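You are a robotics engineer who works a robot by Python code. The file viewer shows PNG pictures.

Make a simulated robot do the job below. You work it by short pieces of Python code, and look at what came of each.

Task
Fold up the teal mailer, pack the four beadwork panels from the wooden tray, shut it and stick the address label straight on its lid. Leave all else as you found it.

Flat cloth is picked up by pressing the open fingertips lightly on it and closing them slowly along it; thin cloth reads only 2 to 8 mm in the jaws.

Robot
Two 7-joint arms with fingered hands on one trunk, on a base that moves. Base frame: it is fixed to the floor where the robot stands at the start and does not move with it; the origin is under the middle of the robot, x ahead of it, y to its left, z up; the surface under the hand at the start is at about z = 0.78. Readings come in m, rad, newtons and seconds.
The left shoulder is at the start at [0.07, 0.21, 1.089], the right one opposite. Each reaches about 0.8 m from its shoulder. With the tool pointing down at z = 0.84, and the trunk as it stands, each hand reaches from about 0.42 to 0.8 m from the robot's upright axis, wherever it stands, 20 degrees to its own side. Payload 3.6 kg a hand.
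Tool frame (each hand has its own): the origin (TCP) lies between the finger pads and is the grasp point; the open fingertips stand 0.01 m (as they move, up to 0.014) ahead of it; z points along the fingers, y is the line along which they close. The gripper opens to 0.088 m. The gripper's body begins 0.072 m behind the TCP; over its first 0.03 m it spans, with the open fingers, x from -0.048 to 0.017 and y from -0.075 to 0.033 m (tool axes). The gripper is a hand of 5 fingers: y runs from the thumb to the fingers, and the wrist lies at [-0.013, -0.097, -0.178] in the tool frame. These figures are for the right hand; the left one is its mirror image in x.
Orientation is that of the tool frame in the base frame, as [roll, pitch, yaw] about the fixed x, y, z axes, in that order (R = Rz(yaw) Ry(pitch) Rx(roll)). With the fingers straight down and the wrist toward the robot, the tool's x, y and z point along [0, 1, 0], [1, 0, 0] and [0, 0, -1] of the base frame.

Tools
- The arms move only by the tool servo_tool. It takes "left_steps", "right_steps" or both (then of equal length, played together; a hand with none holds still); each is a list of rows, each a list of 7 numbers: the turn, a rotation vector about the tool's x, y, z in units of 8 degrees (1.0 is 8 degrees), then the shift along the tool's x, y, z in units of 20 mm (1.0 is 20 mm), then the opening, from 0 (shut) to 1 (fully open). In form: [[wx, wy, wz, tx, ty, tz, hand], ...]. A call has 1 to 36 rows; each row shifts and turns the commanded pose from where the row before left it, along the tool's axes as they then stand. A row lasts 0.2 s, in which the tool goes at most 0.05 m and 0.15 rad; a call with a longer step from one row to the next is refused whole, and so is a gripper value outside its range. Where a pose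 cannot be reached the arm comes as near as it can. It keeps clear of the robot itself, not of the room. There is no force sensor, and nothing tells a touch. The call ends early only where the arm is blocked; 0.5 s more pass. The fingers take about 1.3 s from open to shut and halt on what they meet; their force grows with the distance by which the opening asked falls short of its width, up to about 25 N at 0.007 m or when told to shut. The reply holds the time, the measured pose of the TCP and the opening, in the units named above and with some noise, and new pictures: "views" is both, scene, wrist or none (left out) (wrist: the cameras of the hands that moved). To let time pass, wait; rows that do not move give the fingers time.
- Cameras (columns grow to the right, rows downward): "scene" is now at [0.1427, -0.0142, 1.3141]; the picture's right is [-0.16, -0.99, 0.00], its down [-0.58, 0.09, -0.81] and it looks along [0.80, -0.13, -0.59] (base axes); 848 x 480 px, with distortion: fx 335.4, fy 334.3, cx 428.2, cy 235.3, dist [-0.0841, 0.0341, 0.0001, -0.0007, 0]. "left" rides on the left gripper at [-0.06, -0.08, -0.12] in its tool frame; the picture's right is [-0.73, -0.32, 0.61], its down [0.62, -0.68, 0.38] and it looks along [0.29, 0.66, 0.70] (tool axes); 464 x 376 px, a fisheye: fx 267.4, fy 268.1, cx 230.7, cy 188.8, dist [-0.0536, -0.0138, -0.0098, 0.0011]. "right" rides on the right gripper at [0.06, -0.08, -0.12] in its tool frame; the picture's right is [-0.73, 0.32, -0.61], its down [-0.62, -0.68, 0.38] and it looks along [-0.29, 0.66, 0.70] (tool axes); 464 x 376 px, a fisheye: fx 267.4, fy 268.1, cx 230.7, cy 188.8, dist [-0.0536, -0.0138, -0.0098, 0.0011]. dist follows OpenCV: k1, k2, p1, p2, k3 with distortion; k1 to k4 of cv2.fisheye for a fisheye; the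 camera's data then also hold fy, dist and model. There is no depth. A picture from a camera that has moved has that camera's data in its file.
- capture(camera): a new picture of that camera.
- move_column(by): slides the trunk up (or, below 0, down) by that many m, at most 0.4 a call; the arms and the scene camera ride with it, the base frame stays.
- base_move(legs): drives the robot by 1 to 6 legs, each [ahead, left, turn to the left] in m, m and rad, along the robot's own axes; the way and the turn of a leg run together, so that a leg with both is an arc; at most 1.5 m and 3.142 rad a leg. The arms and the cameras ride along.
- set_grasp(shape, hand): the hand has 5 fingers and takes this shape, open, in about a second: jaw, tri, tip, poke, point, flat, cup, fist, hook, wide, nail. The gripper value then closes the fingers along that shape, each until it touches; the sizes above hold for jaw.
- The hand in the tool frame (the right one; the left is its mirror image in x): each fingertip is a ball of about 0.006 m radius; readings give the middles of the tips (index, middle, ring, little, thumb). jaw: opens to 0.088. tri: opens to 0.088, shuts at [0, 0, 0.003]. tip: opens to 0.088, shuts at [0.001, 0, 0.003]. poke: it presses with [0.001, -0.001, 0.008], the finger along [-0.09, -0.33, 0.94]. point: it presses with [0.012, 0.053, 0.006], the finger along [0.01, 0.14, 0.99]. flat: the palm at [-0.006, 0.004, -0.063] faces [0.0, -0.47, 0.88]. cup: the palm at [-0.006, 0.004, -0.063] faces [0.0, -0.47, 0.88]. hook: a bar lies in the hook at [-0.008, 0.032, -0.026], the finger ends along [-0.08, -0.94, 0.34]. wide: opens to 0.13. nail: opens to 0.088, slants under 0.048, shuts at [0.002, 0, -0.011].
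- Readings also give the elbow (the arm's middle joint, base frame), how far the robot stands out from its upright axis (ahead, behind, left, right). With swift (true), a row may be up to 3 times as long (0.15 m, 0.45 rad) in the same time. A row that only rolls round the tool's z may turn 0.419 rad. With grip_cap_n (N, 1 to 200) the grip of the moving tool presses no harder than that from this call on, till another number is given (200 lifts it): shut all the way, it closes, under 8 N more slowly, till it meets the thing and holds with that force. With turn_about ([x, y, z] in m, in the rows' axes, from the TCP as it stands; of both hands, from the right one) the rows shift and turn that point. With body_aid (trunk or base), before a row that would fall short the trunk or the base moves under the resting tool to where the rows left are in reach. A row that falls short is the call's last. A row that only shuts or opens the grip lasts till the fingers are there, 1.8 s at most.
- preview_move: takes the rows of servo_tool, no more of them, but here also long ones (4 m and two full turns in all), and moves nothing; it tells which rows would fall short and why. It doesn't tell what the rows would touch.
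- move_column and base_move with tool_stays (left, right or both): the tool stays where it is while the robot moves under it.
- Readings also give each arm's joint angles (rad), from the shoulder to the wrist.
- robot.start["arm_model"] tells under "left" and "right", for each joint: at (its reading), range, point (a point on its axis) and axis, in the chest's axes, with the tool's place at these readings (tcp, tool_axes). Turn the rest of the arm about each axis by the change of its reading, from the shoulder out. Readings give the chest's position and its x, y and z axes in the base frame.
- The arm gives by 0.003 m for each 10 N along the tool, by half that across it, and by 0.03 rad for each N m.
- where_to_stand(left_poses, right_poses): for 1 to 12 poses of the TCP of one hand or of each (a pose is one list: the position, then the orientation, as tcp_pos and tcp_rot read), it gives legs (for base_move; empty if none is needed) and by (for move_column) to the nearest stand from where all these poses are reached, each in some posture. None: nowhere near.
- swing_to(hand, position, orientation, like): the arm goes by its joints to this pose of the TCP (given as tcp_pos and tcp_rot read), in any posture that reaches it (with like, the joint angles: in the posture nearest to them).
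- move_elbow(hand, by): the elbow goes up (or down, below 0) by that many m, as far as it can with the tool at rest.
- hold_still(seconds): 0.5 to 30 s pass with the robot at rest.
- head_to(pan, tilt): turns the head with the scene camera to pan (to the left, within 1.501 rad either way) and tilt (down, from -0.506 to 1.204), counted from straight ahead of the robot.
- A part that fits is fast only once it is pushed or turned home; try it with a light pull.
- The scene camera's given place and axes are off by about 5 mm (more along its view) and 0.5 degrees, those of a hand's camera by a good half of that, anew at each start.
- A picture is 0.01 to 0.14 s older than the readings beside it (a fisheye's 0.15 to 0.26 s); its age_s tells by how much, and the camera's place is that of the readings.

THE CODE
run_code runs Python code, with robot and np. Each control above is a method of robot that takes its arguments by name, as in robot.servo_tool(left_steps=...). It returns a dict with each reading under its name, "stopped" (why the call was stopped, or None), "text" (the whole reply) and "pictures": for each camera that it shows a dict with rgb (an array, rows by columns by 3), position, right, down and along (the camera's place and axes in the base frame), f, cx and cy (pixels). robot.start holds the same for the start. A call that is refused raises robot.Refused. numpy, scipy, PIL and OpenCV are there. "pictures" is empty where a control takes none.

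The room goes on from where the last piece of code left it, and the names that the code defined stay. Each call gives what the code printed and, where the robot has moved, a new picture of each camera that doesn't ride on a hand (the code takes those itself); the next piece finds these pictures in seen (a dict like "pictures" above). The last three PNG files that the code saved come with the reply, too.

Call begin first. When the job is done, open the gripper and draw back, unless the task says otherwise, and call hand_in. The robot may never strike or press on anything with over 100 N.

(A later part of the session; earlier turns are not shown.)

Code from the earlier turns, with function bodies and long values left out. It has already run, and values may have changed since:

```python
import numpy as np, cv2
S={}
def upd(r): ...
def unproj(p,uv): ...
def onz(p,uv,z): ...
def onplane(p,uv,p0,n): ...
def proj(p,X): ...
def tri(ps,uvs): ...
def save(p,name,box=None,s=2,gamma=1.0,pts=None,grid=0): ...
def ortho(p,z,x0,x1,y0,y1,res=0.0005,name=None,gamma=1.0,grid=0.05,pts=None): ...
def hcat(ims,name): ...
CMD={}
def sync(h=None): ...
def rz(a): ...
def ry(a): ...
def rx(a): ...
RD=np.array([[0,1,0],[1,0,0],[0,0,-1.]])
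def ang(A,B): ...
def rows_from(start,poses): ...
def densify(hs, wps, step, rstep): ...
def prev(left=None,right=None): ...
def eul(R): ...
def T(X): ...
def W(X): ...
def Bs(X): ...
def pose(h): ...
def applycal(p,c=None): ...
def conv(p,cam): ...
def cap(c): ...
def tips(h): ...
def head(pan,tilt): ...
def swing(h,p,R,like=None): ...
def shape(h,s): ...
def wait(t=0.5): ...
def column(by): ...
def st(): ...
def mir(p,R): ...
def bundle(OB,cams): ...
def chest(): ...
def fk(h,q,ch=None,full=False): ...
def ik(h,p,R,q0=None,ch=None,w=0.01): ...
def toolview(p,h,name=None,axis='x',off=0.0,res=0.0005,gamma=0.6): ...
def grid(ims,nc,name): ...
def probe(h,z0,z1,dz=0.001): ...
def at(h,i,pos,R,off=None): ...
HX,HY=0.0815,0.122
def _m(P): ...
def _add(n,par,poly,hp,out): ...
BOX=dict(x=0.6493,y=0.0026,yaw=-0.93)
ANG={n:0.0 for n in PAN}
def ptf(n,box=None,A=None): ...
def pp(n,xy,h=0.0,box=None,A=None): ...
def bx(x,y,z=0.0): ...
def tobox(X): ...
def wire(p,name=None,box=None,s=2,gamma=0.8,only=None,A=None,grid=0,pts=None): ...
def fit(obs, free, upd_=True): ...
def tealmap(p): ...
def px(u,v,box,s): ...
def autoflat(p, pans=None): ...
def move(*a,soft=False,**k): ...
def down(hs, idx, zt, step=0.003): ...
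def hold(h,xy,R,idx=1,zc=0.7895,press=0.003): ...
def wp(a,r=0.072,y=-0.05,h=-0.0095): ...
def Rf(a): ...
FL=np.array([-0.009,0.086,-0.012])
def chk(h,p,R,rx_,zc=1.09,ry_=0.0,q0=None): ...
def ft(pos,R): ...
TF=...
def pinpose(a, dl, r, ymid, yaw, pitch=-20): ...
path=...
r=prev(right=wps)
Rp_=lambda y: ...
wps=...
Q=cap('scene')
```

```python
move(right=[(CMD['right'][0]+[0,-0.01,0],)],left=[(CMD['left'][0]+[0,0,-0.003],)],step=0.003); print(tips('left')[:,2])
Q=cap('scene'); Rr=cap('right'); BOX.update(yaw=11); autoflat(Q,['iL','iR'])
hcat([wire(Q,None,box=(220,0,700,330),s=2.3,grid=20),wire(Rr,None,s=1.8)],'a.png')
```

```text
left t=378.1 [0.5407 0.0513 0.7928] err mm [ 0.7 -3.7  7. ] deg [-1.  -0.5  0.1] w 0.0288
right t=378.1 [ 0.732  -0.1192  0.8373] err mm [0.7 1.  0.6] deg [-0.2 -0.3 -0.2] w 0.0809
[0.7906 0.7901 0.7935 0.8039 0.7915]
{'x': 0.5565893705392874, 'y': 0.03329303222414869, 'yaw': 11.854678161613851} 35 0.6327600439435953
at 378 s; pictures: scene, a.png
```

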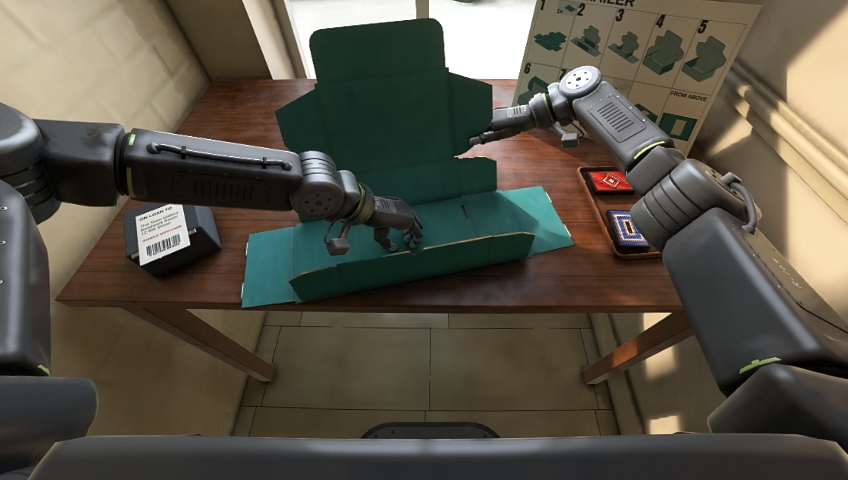

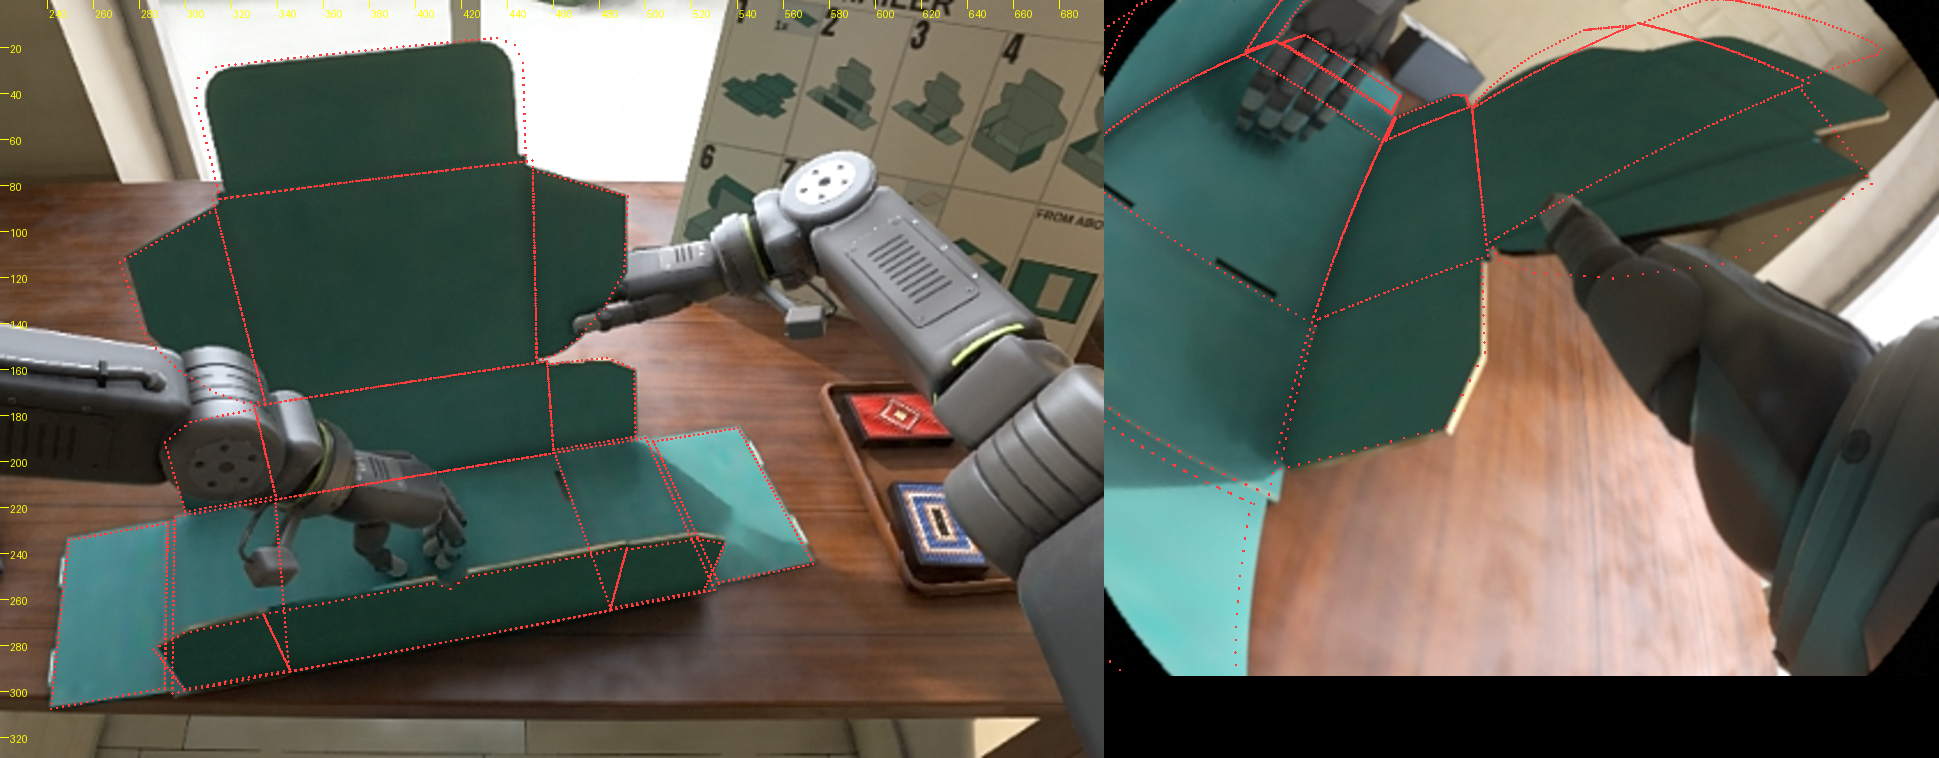

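```python
def about_back(P,da):
    b=tobox(P)-[HX,0,0]; return bx(*(ry(-da)@b+[HX,0,0]))
IP=np.array([0.017,0.045,-0.045]); p0,R0=CMD['right']; c0=p0+R0@IP; print(tobox(c0),tobox(p0+R0@FL))
wps=[(about_back(c0,da)-rz(da/6)@R0@IP,rz(da/6)@R0) for da in (6,12,18,24,30,36)]
move(right=wps[:3],step=0.006); print(pose('left')[0]); a=save(cap('scene'),None,box=(220,0,700,330),s=2)
move(right=wps[3:],step=0.006); print(pose('left')[0]); ANG.update(B=97,lid=10)
Q=cap('scene'); Rr=cap('right'); autoflat(Q,['iL','iR'])
grid([a,wire(Q,None,box=(220,0,700,330),s=2,grid=20),wire(Rr,None,s=1.8),wire(cap('left'),None,s=1.8)],2,'a.png')
```

```text
[ 0.1307 -0.1555  0.1114] [ 0.1696 -0.115   0.0944]
right t=380.5 [ 0.6958 -0.1284  0.8472] err mm [-0.9 -1.4  0.8] deg [ 0.1 -0.  -0.3] w 0.0001
[0.5411 0.0505 0.7924]
right t=382.9 [ 0.6591 -0.1348  0.8476] err mm [-1.8 -0.9  3.3] deg [ 0.3  0.2 -0.4] w 0.0803
[0.5399 0.0509 0.7931]
{'x': 0.5554778065316143, 'y': 0.03369699357883612, 'yaw': 11.757957591322162} 36 0.3577041942367216
at 383 s; pictures: scene, a.png
```

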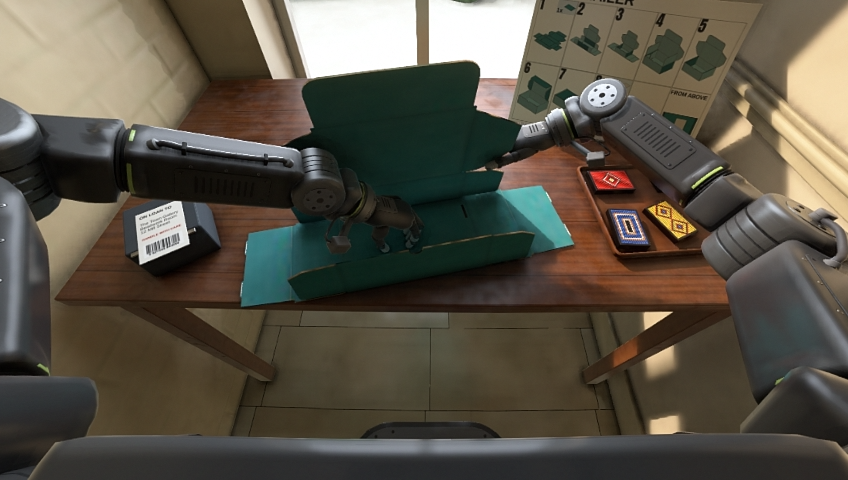

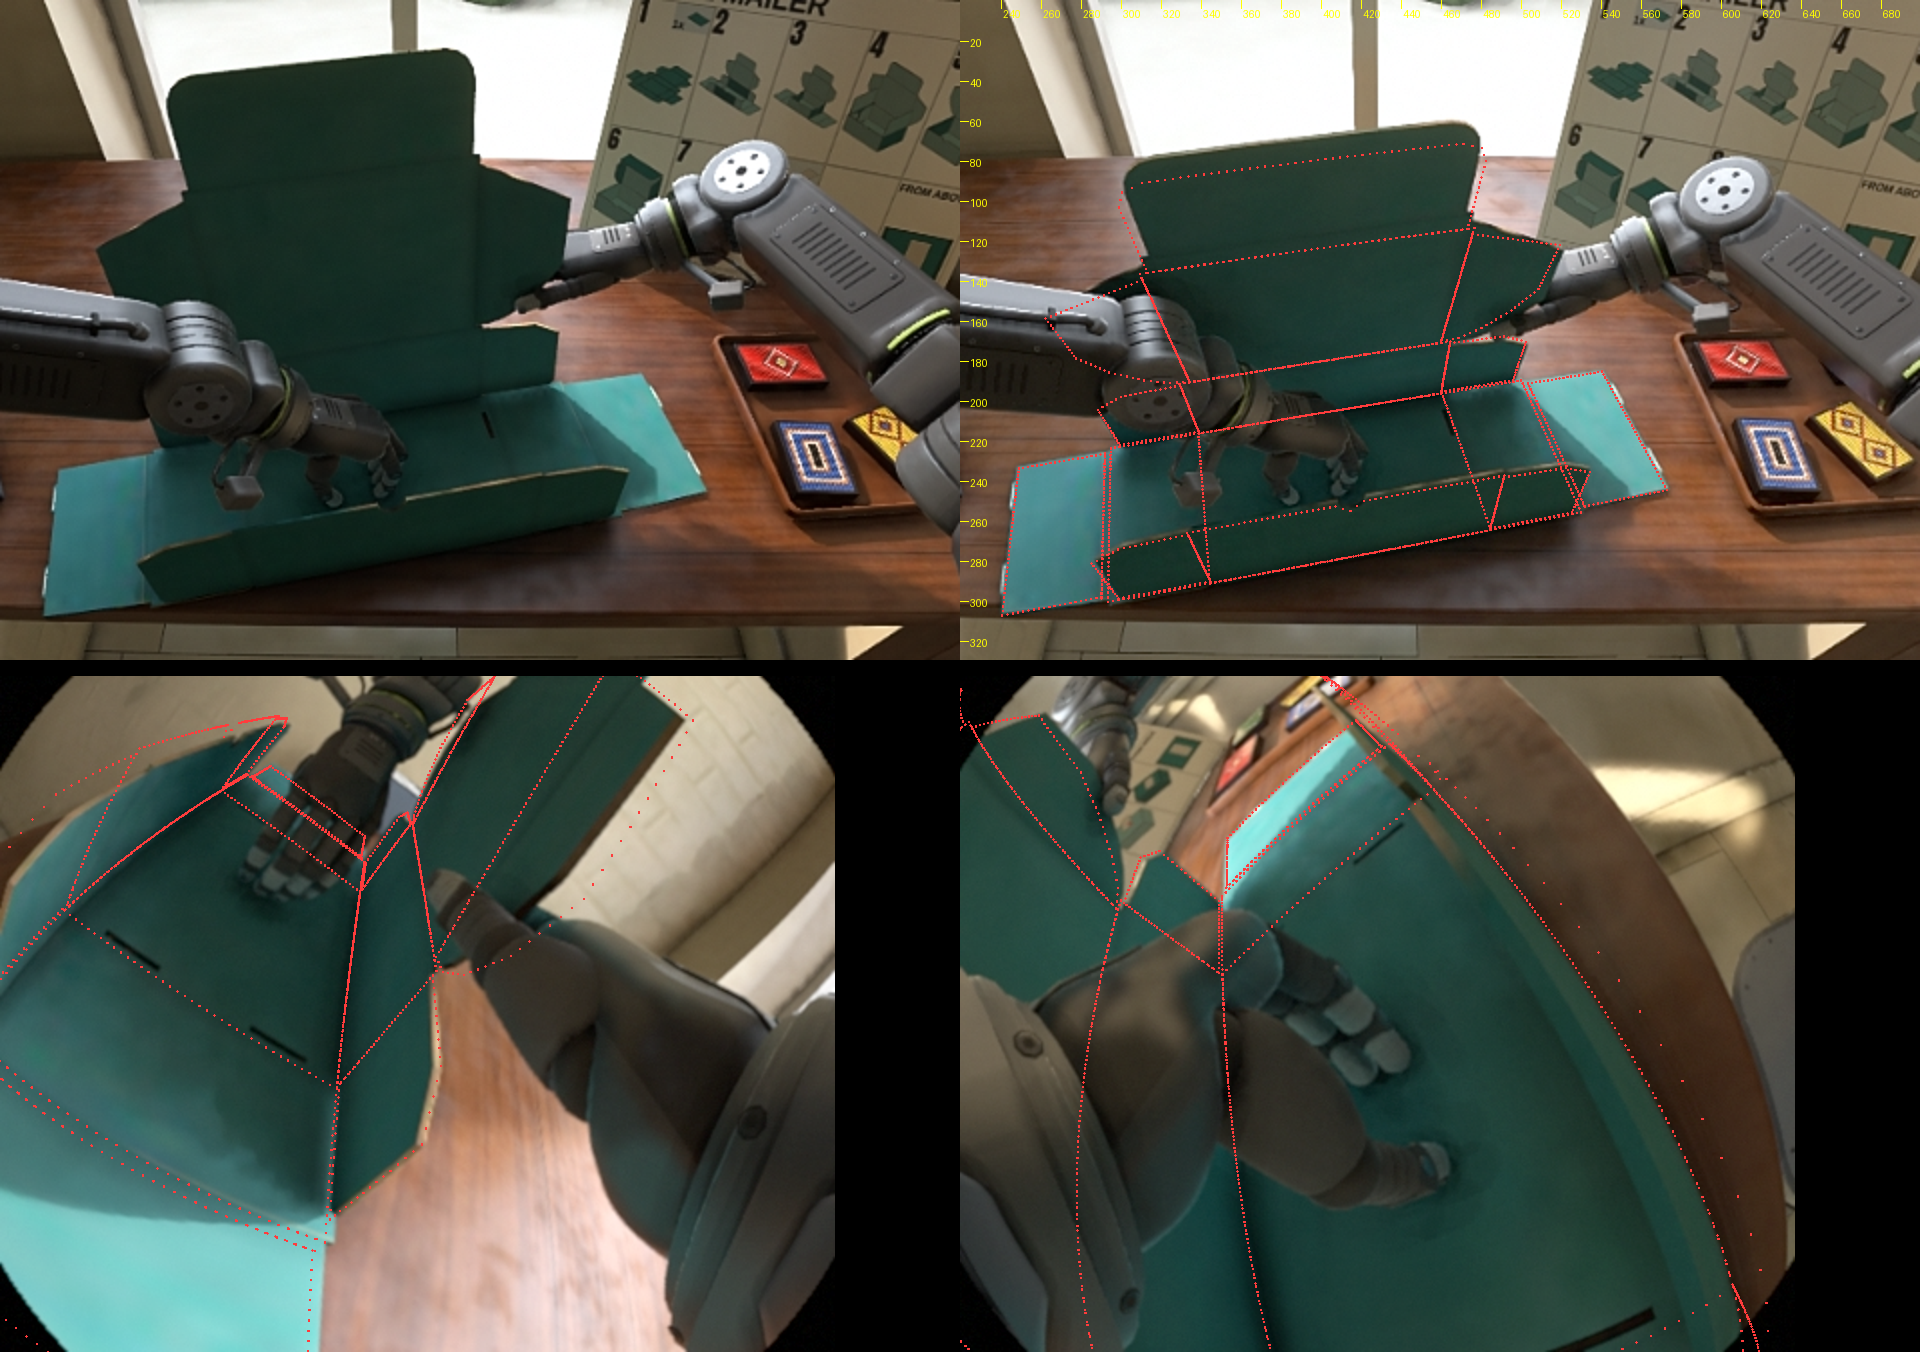

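```python
back=[(about_back(c0,da)-rz(da/6)@R0@IP,rz(da/6)@R0) for da in (28,20,12,4,-3)]
move(right=back,step=0.008)
pe,Re=CMD['right']; move(right=[(pe+rz(12)@np.array([0,-0.10,0]),)],step=0.012)
Q=cap('scene'); Rr=cap('right'); autoflat(Q,['iL','iR']); ANG.update(B=58,lid=0)
hcat([wire(Q,None,box=(220,0,700,330),s=2.3,grid=20),wire(Rr,None,s=1.8)],'a.png')
```

```text
right t=386.6 [ 0.7364 -0.1186  0.8361] err mm [-0.3  0.5  2.2] deg [-0.   0.1 -0. ] w 0.0001
!! None | ['right hand out of reach, approached as far as the arm can: row 3 (row 3: joint 6 at its end (1 is at the shoulder); short by 0.007 m and 0.0 rad)', "right joints allow a turn about the tool's z of: [0.0, 0.0]"]
right t=388.6 [ 0.7406 -0.1444  0.8343] err mm [-16.9  72.5   0.4] deg [-0.1 -0.1 -0.1] w 0.0001
Traceback (most recent call last):
  File "code53", line 4, in <module>
    pe,Re=CMD['right']; move(right=[(pe+rz(12)@np.array([0,-0.10,0]),)],step=0.012)
                        ~~~~^^^^^^^^^^^^^^^^^^^^^^^^^^^^^^^^^^^^^^^^^^^^^^^^^^^^^^^
  File "code24", line 5, in move
    if not ok and not soft: raise RuntimeError('move fell short')
                            ^^^^^^^^^^^^^^^^^^^^^^^^^^^^^^^^^^^^^
RuntimeError: move fell short
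at 389 s; pictures: scene
```

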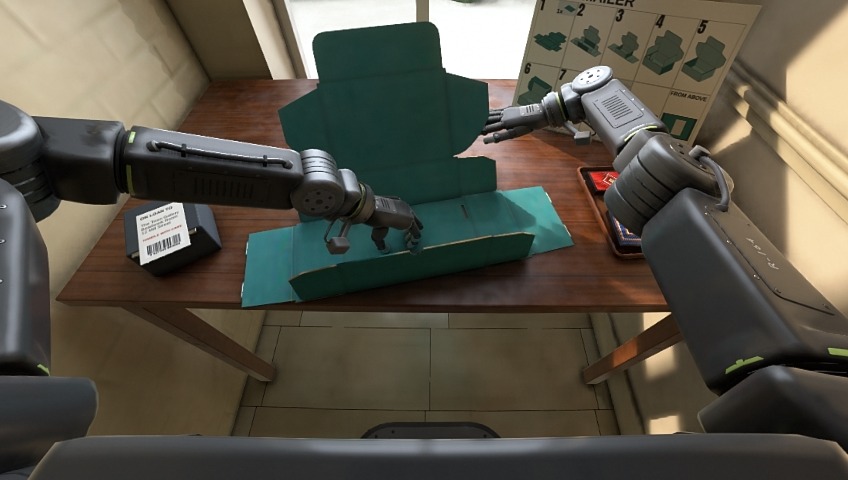

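```python
tipn=CMD['right'][0]+CMD['right'][1]@FL; print(tipn)
move(right=[ft(tipn+[-0.005,-0.05,0],rz(72)@ry(-20)@RD),ft(tipn+[-0.02,-0.12,0.01],rz(62)@ry(-15)@RD)],step=0.012,rstep=0.05)
Q=cap('scene'); Rr=cap('right'); autoflat(Q,['iL','iR']); ANG.update(B=58,lid=0)
hcat([wire(Q,None,box=(220,0,700,330),s=2.3,grid=20),wire(Rr,None,s=1.8)],'a.png')
```

```text
[ 0.7562 -0.0687  0.8749]
right t=392.5 [ 0.6915 -0.255   0.8515] err mm [0.8 0.1 0.5] deg [-0.  -0.3  0. ] w 0.0001
{'x': 0.5562642287870967, 'y': 0.03365483445957059, 'yaw': 11.637793009847115} 34 0.710192468183528
at 392 s; pictures: scene, a.png
```

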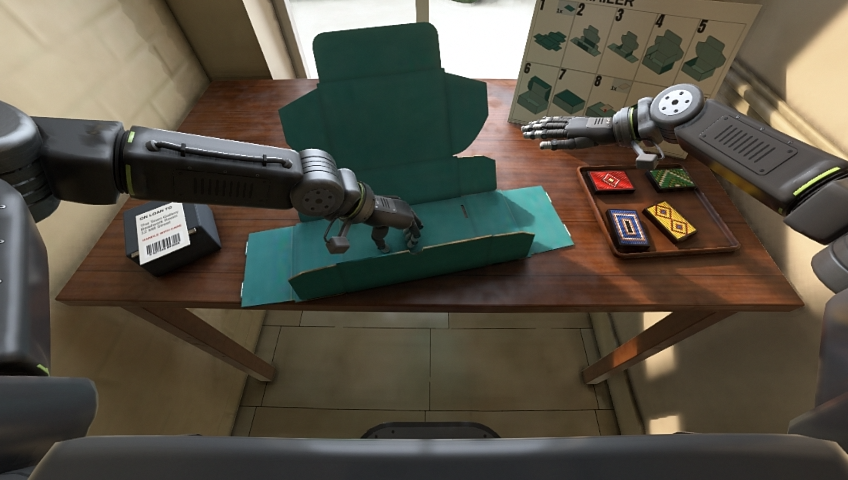

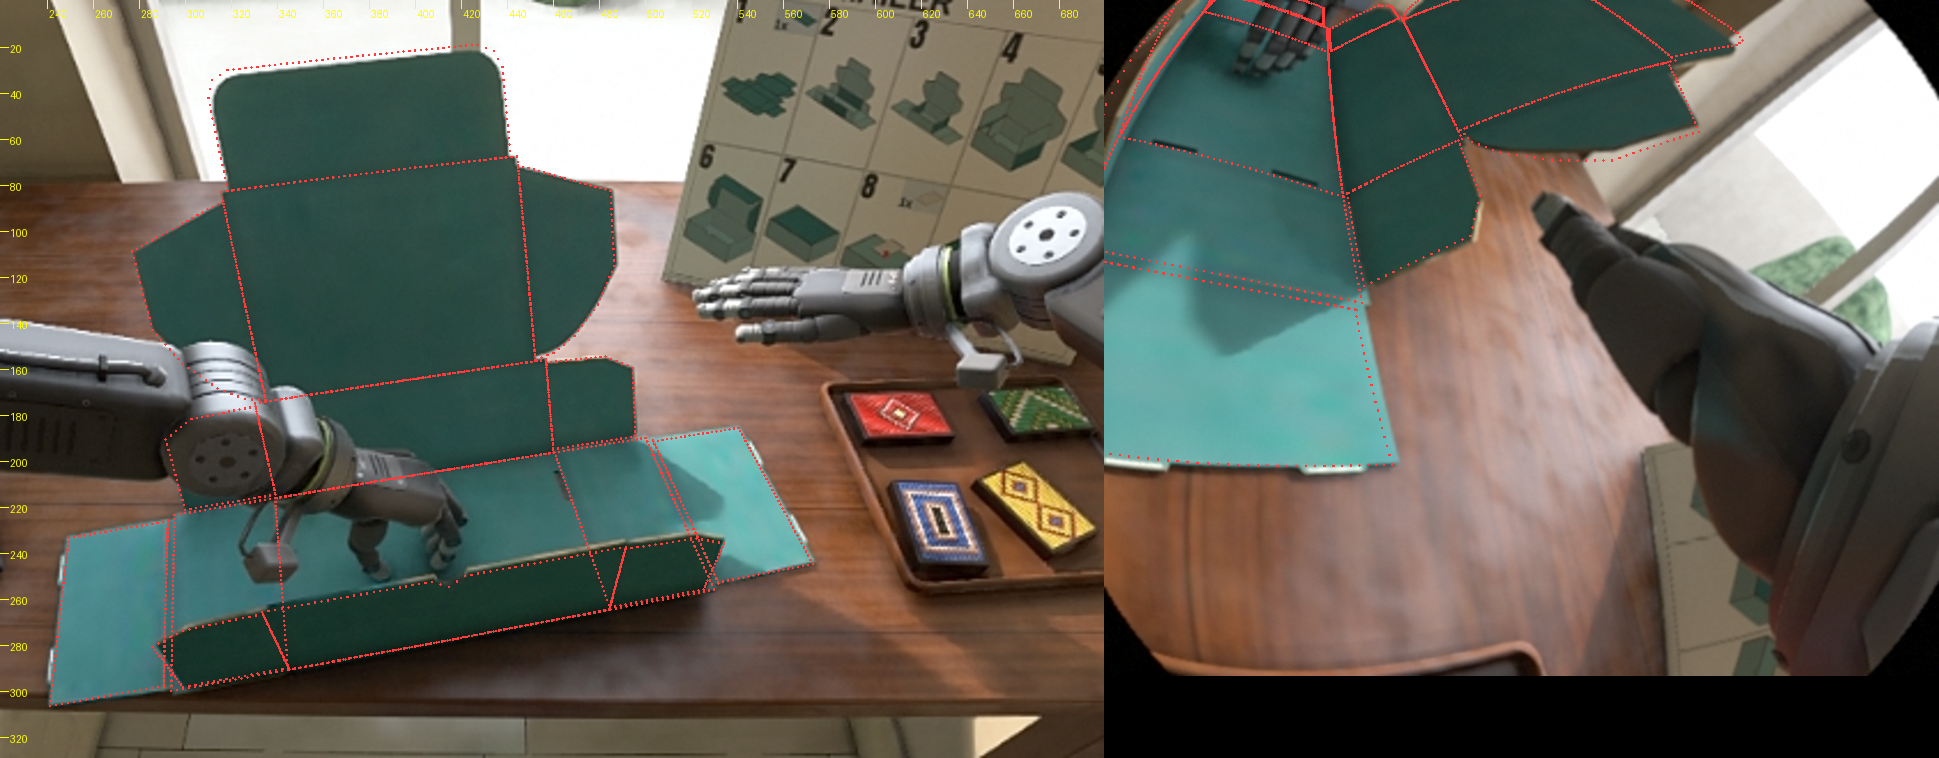

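```python
move(left=[(CMD['left'][0]+[0,0,0.04],),([0.53,0.07,0.92],)],step=0.02)
move(right=[ft([0.70,-0.28,0.92],rz(55)@ry(-10)@RD)])
shape('left','tri'); move(left=[(None,None,0.4)])
Q=cap('scene'); autoflat(Q,['iL','iR'])
g=pp('F',(-HX-0.058,0.035),-0.0015); print(g)
Rg=rz(2)@RD
move(left=[(g+[0,0.01,0.08],Rg),(g+[0,0,0.05],),(g,)],step=0.02)
move(left=[(None,None,0.0)],grip_cap_n=10); print(S['left_fingertips'])
move(left=[([0.492,0.065,g[2]+0.001],rz(-8)@RD)],step=0.004,rstep=0.02)
save(cap('scene'),'a.png',box=(220,0,700,330),s=3); st()
```

```text
left t=395.1 [0.5285 0.0716 0.9165] err mm [-1.5  1.6 -3.5] deg [-0.1 -0.1 -0. ] w 0.0305
right t=396.4 [ 0.6456 -0.3432  0.8951] err mm [ 0.3 -0.7  1.9] deg [ 0.  -0.3 -0. ] w 0.0001
left tri [[-0.0071, 0.0448, 0.0045], [0.0061, 0.0496, 0.0031], [0.0208, -0.0062, -0.042], [0.0301, -0.0074, -0.0481], [-0.0005, -0.0493, 0.0022]]
left t=399.1 [0.5285 0.0713 0.9163] err mm [-1.5  1.3 -3.7] deg [-0.1 -0.1 -0. ] w 0.0346
{'x': 0.5559102103549374, 'y': 0.03362189054005764, 'yaw': 11.69253838740669} 35 0.7232535679895196
[0.4675 0.0511 0.841 ]
left t=402.9 [0.4676 0.0506 0.8385] err mm [ 0.  -0.5 -2.5] deg [ 0.1 -0.3  0.2] w 0.0353
left t=405.3 [0.4661 0.0509 0.8359] err mm [-1.4 -0.2 -5.1] deg [ 0.  -0.1  0.2] w 0.0044
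[[-0.0079, 0.0101, 0.0024], [0.0082, 0.0067, 0.003], [0.021, -0.0061, -0.0519], [0.0293, -0.0062, -0.057], [-0.0005, -0.0029, 0.0009]]
left t=407.5 [0.4916 0.0642 0.8381] err mm [-0.4 -0.8 -3.9] deg [-0.1 -0.1  0.2] w 0.0027
left [0.4916 0.0642 0.8381] q [2.049, 0.442, -2.335, 2.396, 0.75, -1.108, 2.1] elb [0.4217 0.3169 1.2042] w 0.0027
right [ 0.6473 -0.3429  0.8927] q [1.393, 1.199, -1.44, 1.436, 2.15, -0.955, -0.955] elb [ 0.2906 -0.4914  1.0674] w 0.0001
at 407 s; pictures: scene, a.png
```

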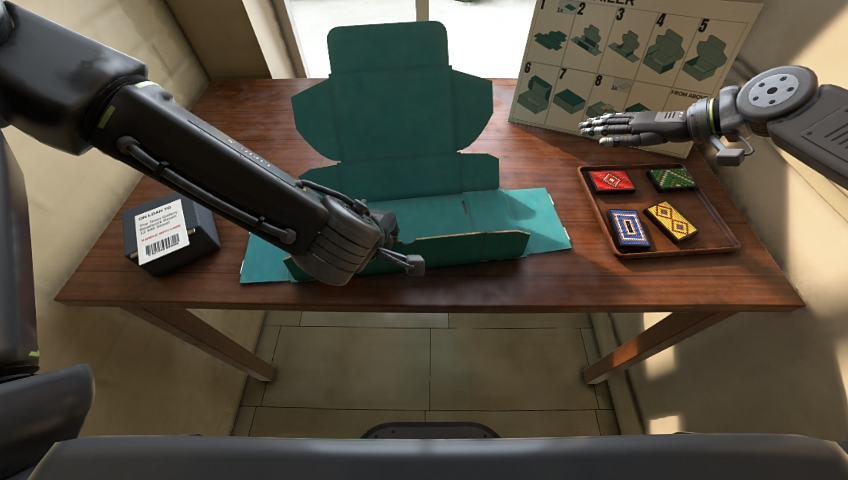

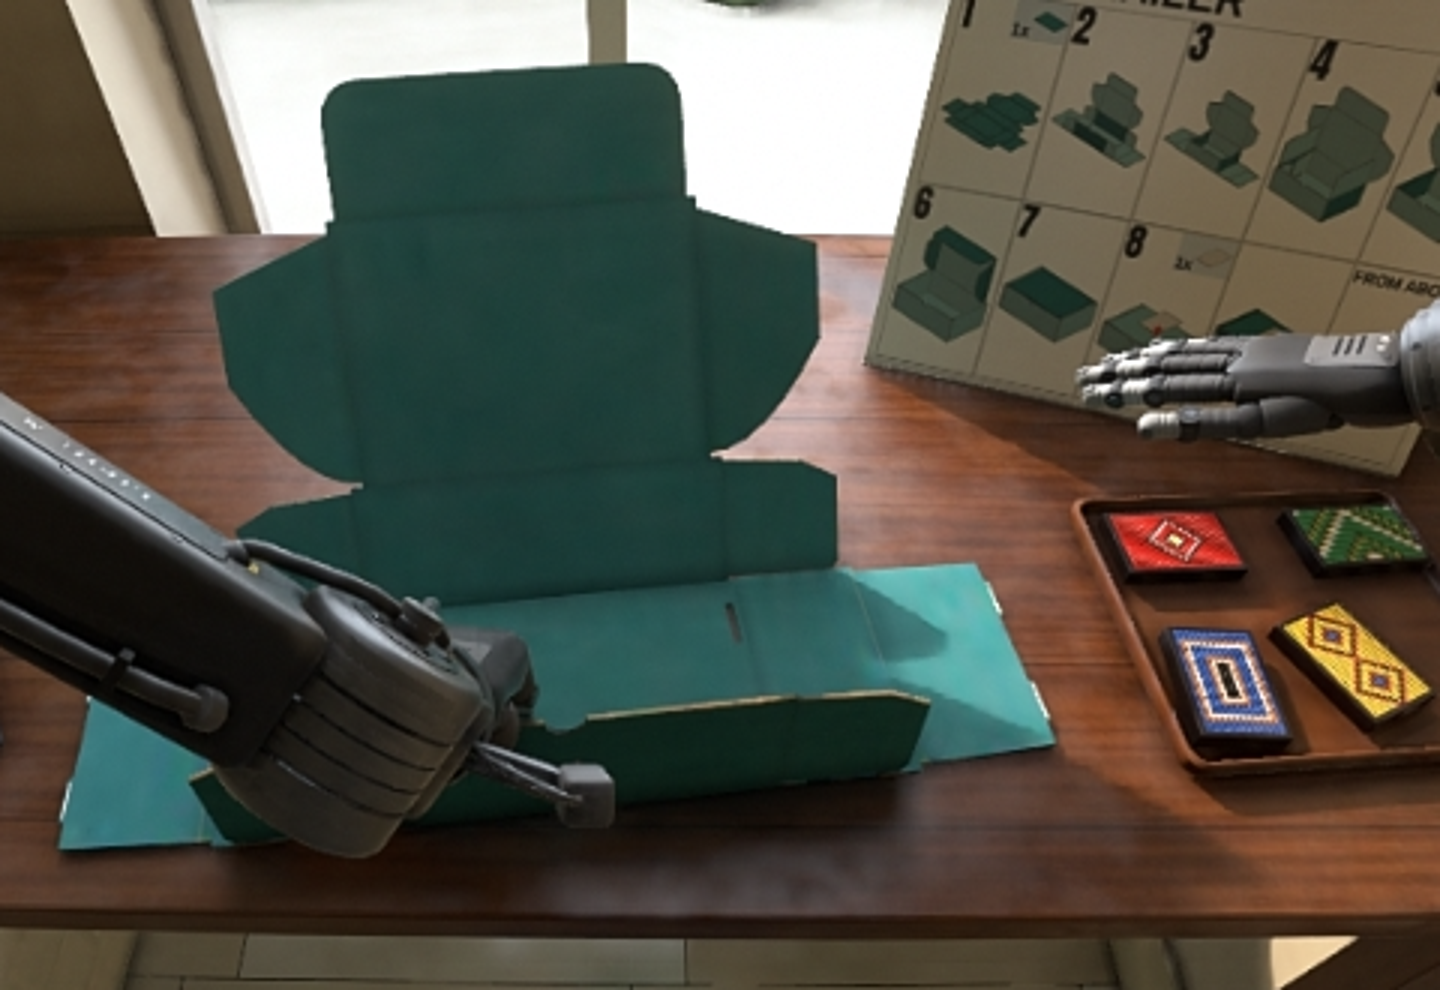

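```python
move(left=[([0.488,0.065,g[2]+0.004],rz(-24)@RD)],step=0.004,rstep=0.02)
move(left=[(None,None,0.4)])
move(left=[([0.488,0.065,0.91],),([0.46,0.17,0.95],rz(-40)@RD)],step=0.02)
Q=cap('scene'); BOX.update(x=0.57,y=0.02,yaw=-4); autoflat(Q,['iL','iR'])
wire(Q,'a.png',box=(220,0,700,330),s=3); st()
```

```text
left t=410.8 [0.4879 0.066  0.8409] err mm [-0.1  1.  -4.1] deg [0.  0.2 0.5] w 0.0035
left t=412.3 [0.4877 0.066  0.8412] err mm [-0.3  1.  -3.8] deg [0.1 0.2 0.2] w 0.0358
!! None | ['left hand out of reach, approached as far as the arm can: row 8 (row 8: joint 4 at its end (1 is at the shoulder); short by 0.011 m and 0.017 rad)', "left joints allow a turn about the tool's z of: [2.618, 0.0]"]
left t=414.5 [0.4734 0.1267 0.9287] err mm [ 13.4 -43.3 -21.3] deg [-0.   0.1  6.6] w 0.0358
Traceback (most recent call last):
  File "code56", line 4, in <module>
    move(left=[([0.488,0.065,0.91],),([0.46,0.17,0.95],rz(-40)@RD)],step=0.02)
    ~~~~^^^^^^^^^^^^^^^^^^^^^^^^^^^^^^^^^^^^^^^^^^^^^^^^^^^^^^^^^^^^^^^^^^^^^^
  File "code24", line 5, in move
    if not ok and not soft: raise RuntimeError('move fell short')
                            ^^^^^^^^^^^^^^^^^^^^^^^^^^^^^^^^^^^^^
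RuntimeError: move fell short
at 414 s; pictures: scene
```

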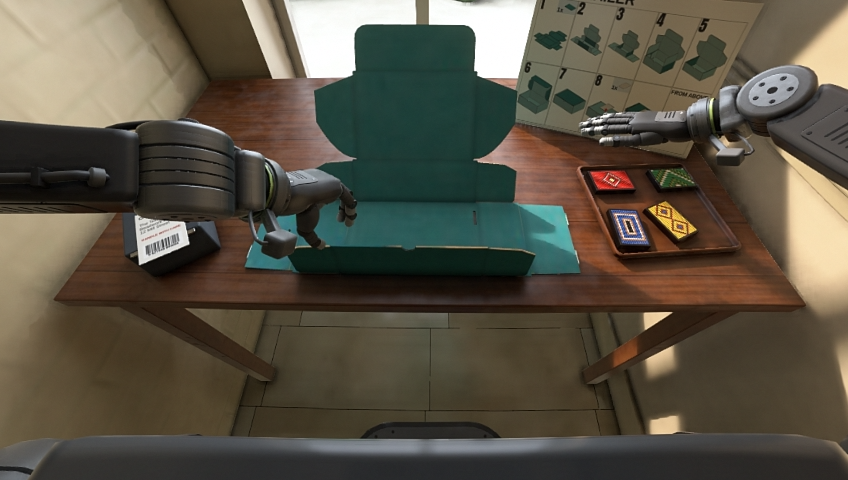

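```python
Q=cap('scene'); BOX.update(x=0.57,y=0.02,yaw=-1); autoflat(Q,['iL','iR'])
shape('left','flat')
FLl=np.array([0.009,0.086,-0.013]); THF=np.array([0.038,0.045,-0.039])
Rb=rz(BOX['yaw']-35)@ry(-3)@RD
stop_tip=bx(-HX-0.012,-0.075,0.012)
def thpose(a,r,yaw,y=-0.09,pitch=-18):
    R=rz(BOX['yaw']+yaw)@ry(pitch)@RD
    return (pp('B',(HX+r,y),-0.0095,A={'B':a})-R@THF,R)
plan=[(50,0.07,74),(60,0.073,77),(70,0.073,80),(80,0.071,83),(90,0.069,86),(100,0.067,88),(110,0.066,88),(120,0.065,88),(134,0.065,88)]
ch=chest(); q=None
for p in plan:
    P,R=thpose(*p); q,e=ik('right',P,R,q); print(p,P,np.round(q,2),round(e,3),'cam',tobox(P+R@np.array([.06,-.08,-.12])))
print(ik('left',stop_tip-Rb@FLl,Rb))
prev(left=[([0.43,-0.02,0.92],Rb),(stop_tip-Rb@FLl+[-0.02,0,0.0],),(stop_tip-Rb@FLl,)])
wire(Q,'a.png',box=(220,0,700,330),s=3)
```

```text
{'x': 0.5642535591816139, 'y': 0.024134088764860326, 'yaw': -1.1415143219145651} 26 1.0181117011400675
left flat [[-0.0101, 0.0788, -0.0173], [0.0086, 0.0826, -0.0098], [0.027, 0.0779, -0.0154], [0.047, 0.0556, -0.0226], [-0.0388, 0.0449, -0.0374]]
(50, 0.07, 74) [ 0.7235 -0.1091  0.7795] [ 1.18  0.49 -1.37  0.9   2.24 -0.89 -1.32] 0.0 cam [ 0.073  -0.2223  0.0859]
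(60, 0.073, 77) [ 0.718  -0.1075  0.7905] [ 1.19  0.5  -1.36  0.91  2.24 -0.94 -1.34] 0.0 cam [ 0.0724 -0.2253  0.0969]
(70, 0.073, 80) [ 0.7092 -0.1057  0.7974] [ 1.2   0.51 -1.36  0.94  2.24 -0.98 -1.35] 0.0 cam [ 0.0687 -0.2279  0.1038]
(80, 0.071, 83) [ 0.6989 -0.1037  0.8003] [ 1.2   0.52 -1.36  0.97  2.25 -1.01 -1.37] 0.0 cam [ 0.0638 -0.2302  0.1067]
(90, 0.069, 86) [ 0.6885 -0.1017  0.801 ] [ 1.2   0.53 -1.36  0.99  2.25 -1.04 -1.39] 0.0 cam [ 0.059  -0.232   0.1074]
(100, 0.067, 88) [ 0.6779 -0.1002  0.7996] [ 1.2   0.55 -1.37  1.03  2.25 -1.05 -1.4 ] 0.0 cam [ 0.0522 -0.2331  0.106 ]
(110, 0.066, 88) [ 0.6666 -0.1     0.7973] [ 1.18  0.59 -1.37  1.11  2.24 -1.02 -1.37] 0.0 cam [ 0.0408 -0.2331  0.1037]
(120, 0.065, 88) [ 0.6559 -0.0998  0.793 ] [ 1.17  0.62 -1.38  1.18  2.23 -0.99 -1.35] 0.0 cam [ 0.0302 -0.2331  0.0995]
(134, 0.065, 88) [ 0.6419 -0.0995  0.7854] [ 1.14  0.66 -1.39  1.25  2.22 -0.94 -1.34] 0.0 cam [ 0.0162 -0.2331  0.0918]
(array([ 1.4513,  0.4514, -2.1064,  2.4683,  0.3063, -1.3219,  1.6862]), np.float64(0.00015177177511242816))
left hand would fall short: row 1, 2, 3 (row 1: joint 4 at its end (1 is at the shoulder); short by 0.144 m and 0.07 rad; another posture of the arm reaches the last pose; with body_aid the robot looks for a place from which the rows are in reach)
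left fingertips at the last pose, as now bent (base frame): [[0.438, -0.266, 0.801], [0.456, -0.259, 0.793], [0.467, -0.244, 0.799], [0.469, -0.213, 0.805], [0.395, -0.256, 0.82]]
at 415 s; pictures: scene, a.png
```

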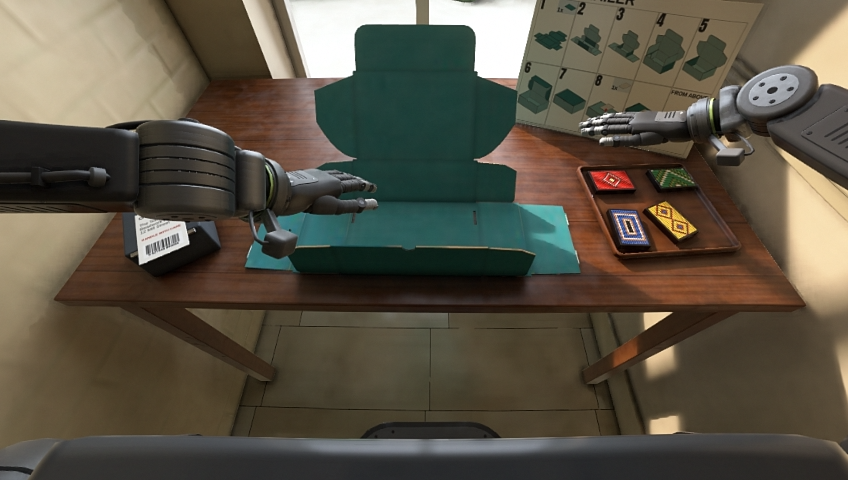

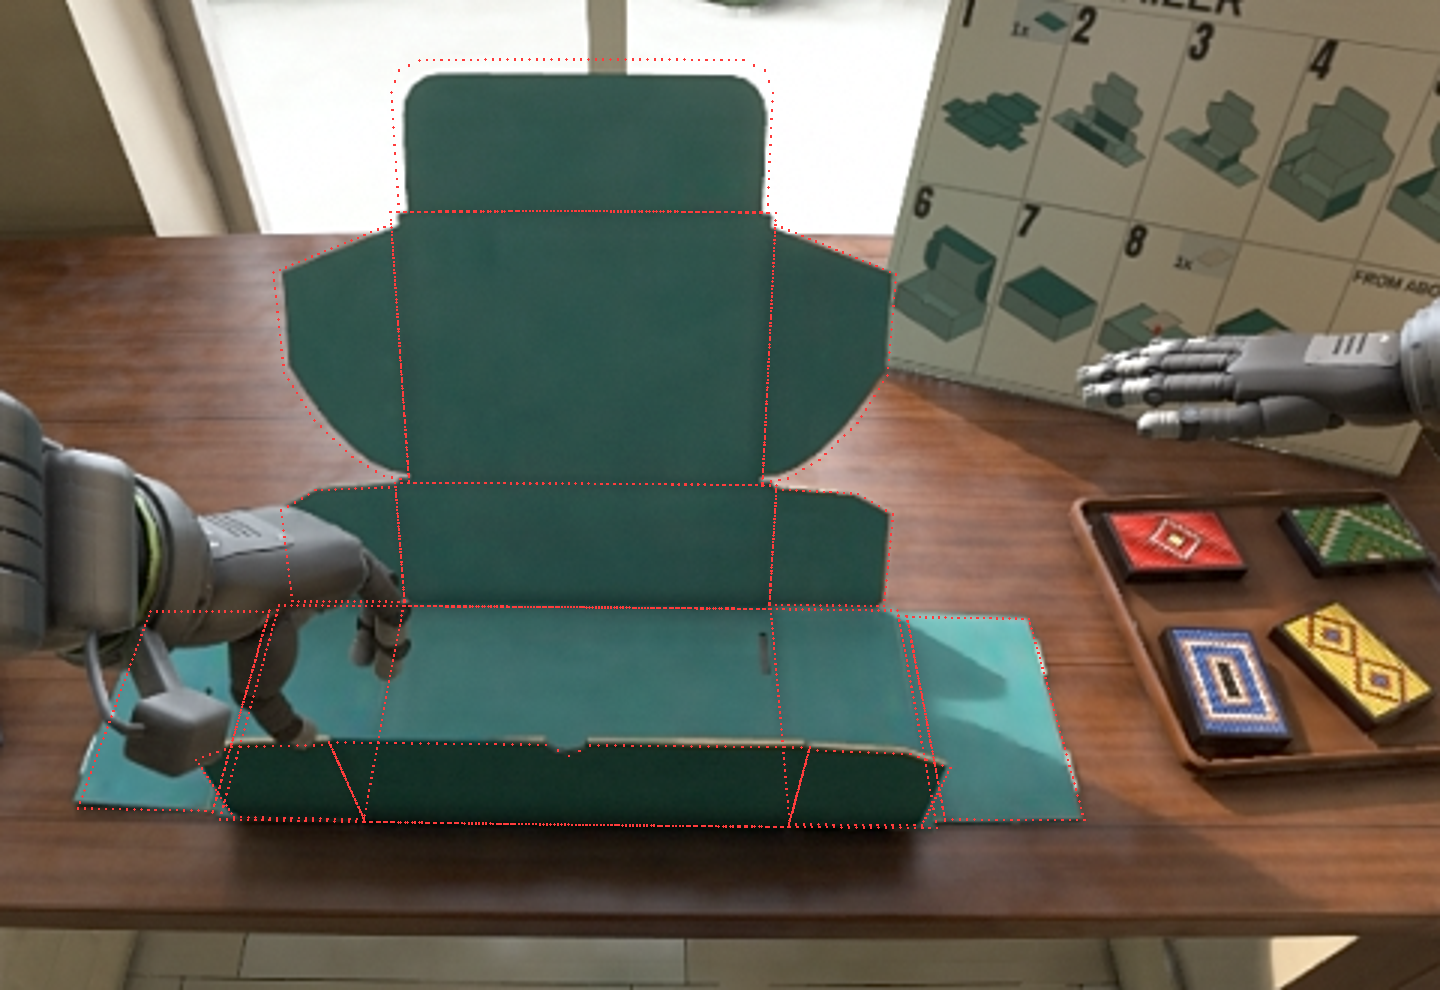

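```python
r=upd(robot.base_move(legs=[[-0.035,0,0]])); sync(); print(chest()[0])
Ps=stop_tip-Rb@FLl; print(Ps)
pathL=[([0.44,0.02,0.90],Rb),([Ps[0]-0.025,Ps[1]-0.01,0.875],),(Ps+[-0.025,-0.01,0.03],),(Ps+[-0.015,0,0.002],)]
r=prev(left=pathL+[(Ps,)])
if 'short' not in r['text']:
    move(left=pathL,step=0.02)
    print(tobox(tips('left')))
    wire(cap('left'),'a.png',s=2.5); st()
```

```text
[ 0.0525 -0.0041  1.0869]
[ 0.3952 -0.006   0.7775]
left hand would fall short: row 2 (row 2: joint 4 at its end (1 is at the shoulder); short by 0.025 m and 0.0 rad; another posture of the arm reaches the last pose; with body_aid the robot looks for a place from which the rows are in reach)
left fingertips at the last pose, as now bent (base frame): [[0.442, -0.269, 0.802], [0.462, -0.264, 0.798], [0.472, -0.247, 0.801], [0.475, -0.22, 0.81], [0.402, -0.256, 0.819]]
at 417 s; pictures: scene
```

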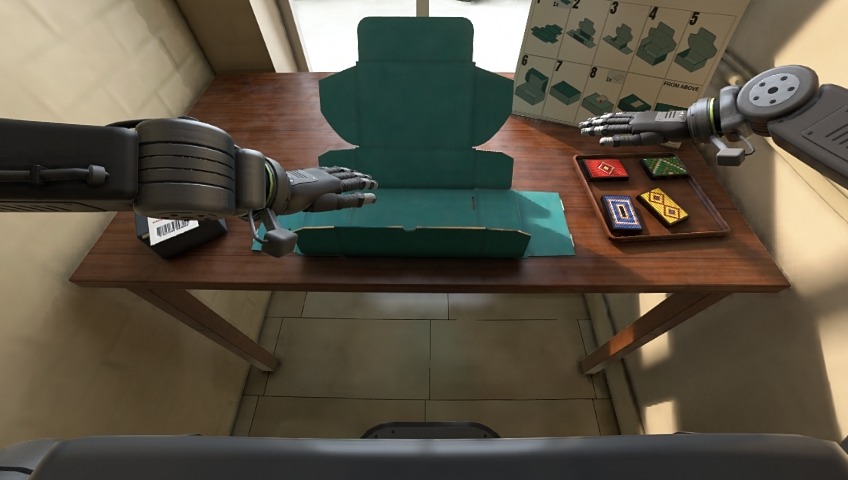

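```python
Rb2=rz(-50)@ry(-3)@RD
pathL=[([0.44,0.01,0.90],Rb2),([0.40,-0.03,0.875],),([0.39,-0.02,0.82],),(Ps+[-0.015,0,0.002],Rb)]
r=prev(left=pathL+[(Ps,)])
if 'short' not in r['text']:
    move(left=pathL,step=0.02)
    print(tobox(tips('left')))
    wire(cap('left'),'a.png',s=2.5); st()
```

```text
every row is in reach
left fingertips at the last pose, as now bent (base frame): [[0.442, -0.269, 0.802], [0.462, -0.264, 0.798], [0.472, -0.247, 0.801], [0.475, -0.22, 0.81], [0.402, -0.256, 0.819]]
left t=420.5 [ 0.3817 -0.0056  0.7793] err mm [ 1.6  0.4 -0.2] deg [-0.4 -0.   0.3] w 0.0807
[[-0.1221 -0.0866  0.0217]
 [-0.1036 -0.076   0.0173]
 [-0.0994 -0.0572  0.0208]
 [-0.1053 -0.0295  0.0303]
 [-0.1632 -0.0867  0.0377]]
left [ 0.3817 -0.0056  0.7793] q [1.494, 0.471, -2.11, 2.423, 0.332, -1.241, 1.674] elb [0.4033 0.3212 1.053 ] w 0.0807
right [ 0.6119 -0.3439  0.893 ] q [1.37, 1.197, -1.415, 1.436, 2.142, -0.956, -0.955] elb [ 0.2548 -0.4901  1.0668] w 0.0001
at 420 s; pictures: scene, a.png
```

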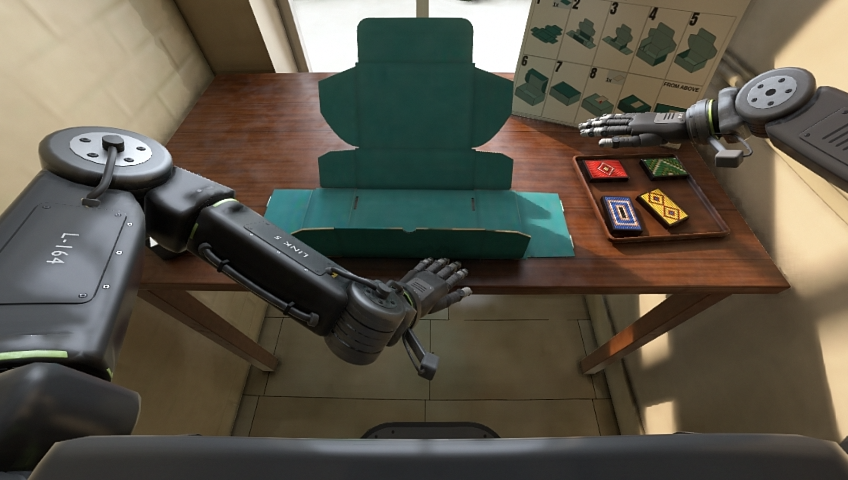

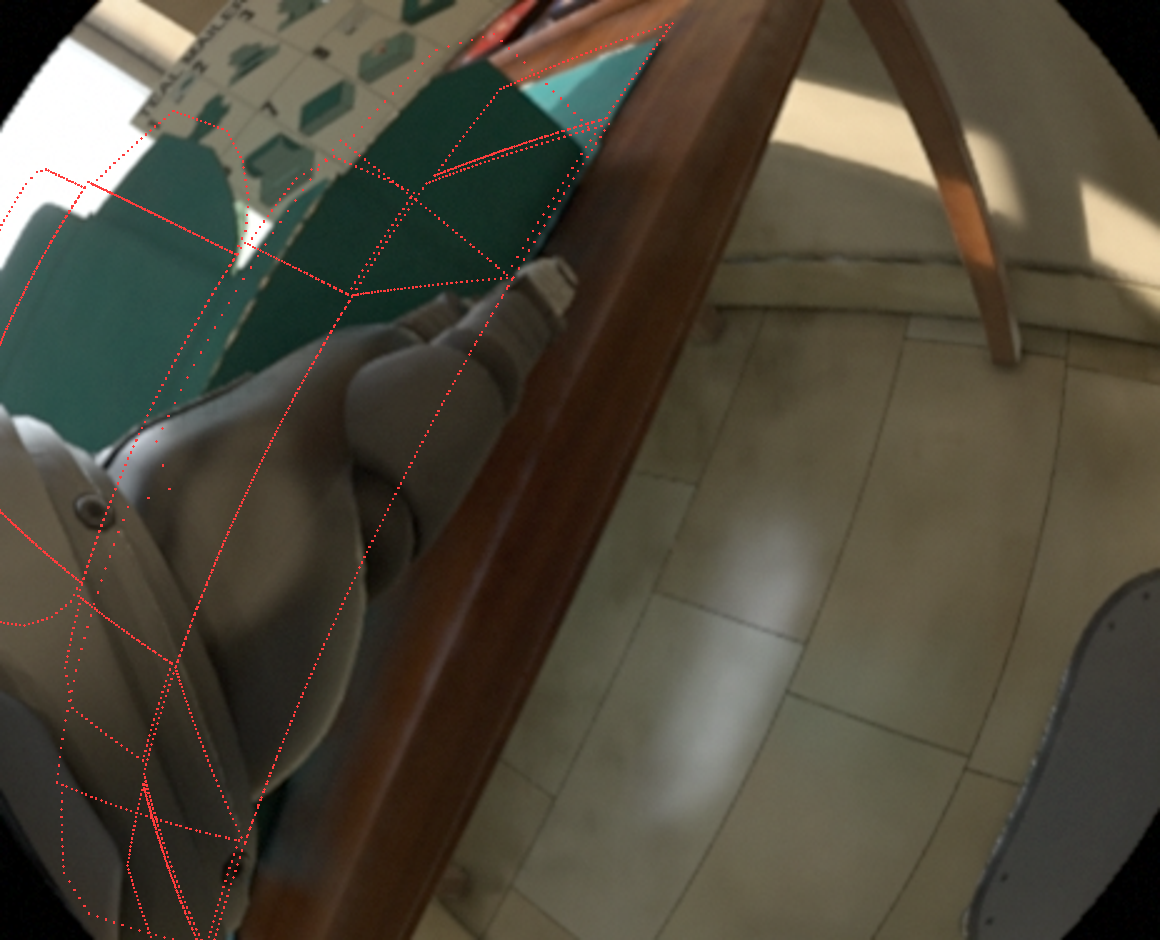

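```python
Rb=rz(BOX['yaw']-27)@ry(-3)@RD
tl=np.array(S['left_fingertips'])
move(left=[(bx(-HX-0.0105,-0.085,0.010)-Rb@tl[1],Rb)],step=0.004,rstep=0.03); print(tobox(tips('left')))
P,R=thpose(48,0.068,74)
move(right=[(P+[0,-0.13,0.03],R),(P+[0,-0.10,0.0],),(P,)],step=0.012); wait(0.5); print(tobox(tips('right')))
hcat([wire(cap('left'),None,s=2),wire(cap('right'),None,s=2)],'a.png')
```

```text
left t=422.2 [ 0.3901 -0.0254  0.7717] err mm [ 2.2  0.2 -0.6] deg [ 0. -0.  0.] w 0.0807
[[-0.1067 -0.0978  0.0137]
 [-0.0898 -0.0848  0.0094]
 [-0.0881 -0.0656  0.013 ]
 [-0.0977 -0.039   0.0227]
 [-0.1474 -0.1036  0.0297]]
!! None | ['right hand out of reach, approached as far as the arm can: row 14 (row 14: the arm is stretched; short by 0.005 m and 0.0 rad)', "right joints allow a turn about the tool's z of: [0.0, 0.0]"]
right t=425.7 [ 0.7149 -0.2498  0.8134] err mm [  -8.9 -140.7   37.2] deg [-0.6  0.6 -1.7] w 0.0001
Traceback (most recent call last):
  File "code60", line 6, in <module>
    move(right=[(P+[0,-0.13,0.03],R),(P+[0,-0.10,0.0],),(P,)],step=0.012); wait(0.5); print(tobox(tips('right')))
    ~~~~^^^^^^^^^^^^^^^^^^^^^^^^^^^^^^^^^^^^^^^^^^^^^^^^^^^^^^^^^^^^^^^^^
  File "code24", line 5, in move
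    if not ok and not soft: raise RuntimeError('move fell short')
                            ^^^^^^^^^^^^^^^^^^^^^^^^^^^^^^^^^^^^^
RuntimeError: move fell short
at 426 s; pictures: scene
```

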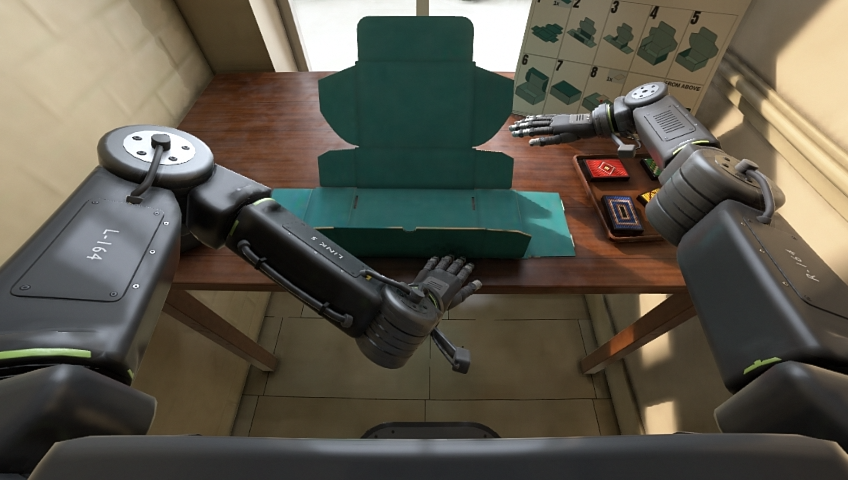

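```python
pathR=[thpose(52,0.062,64,y=-0.225),thpose(52,0.064,69,y=-0.15),thpose(53,0.068,74,y=-0.09)]
r=prev(right=pathR+[thpose(*p) for p in plan[1:]])
if 'short' not in r['text']:
    move(right=pathR,step=0.012); wait(0.5); print(tobox(tips('right')))
    hcat([wire(cap('left'),None,s=2),wire(cap('right'),None,s=2)],'a.png')
```

```text
every row is in reach
right fingertips at the last pose, as now bent (base frame): [[0.621, -0.286, 0.831], [0.643, -0.284, 0.83], [0.657, -0.298, 0.83], [0.668, -0.322, 0.835], [0.586, -0.313, 0.838]]
right t=429.7 [ 0.7196 -0.1069  0.7811] err mm [-0.1  2.1  0.5] deg [-0.2 -0.1  0.1] w 0.0001
[[ 0.1679 -0.0573  0.0428]
 [ 0.1888 -0.0527  0.0422]
 [ 0.2042 -0.0652  0.043 ]
 [ 0.2168 -0.0905  0.0475]
 [ 0.1361 -0.0865  0.0498]]
at 430 s; pictures: scene, a.png
```

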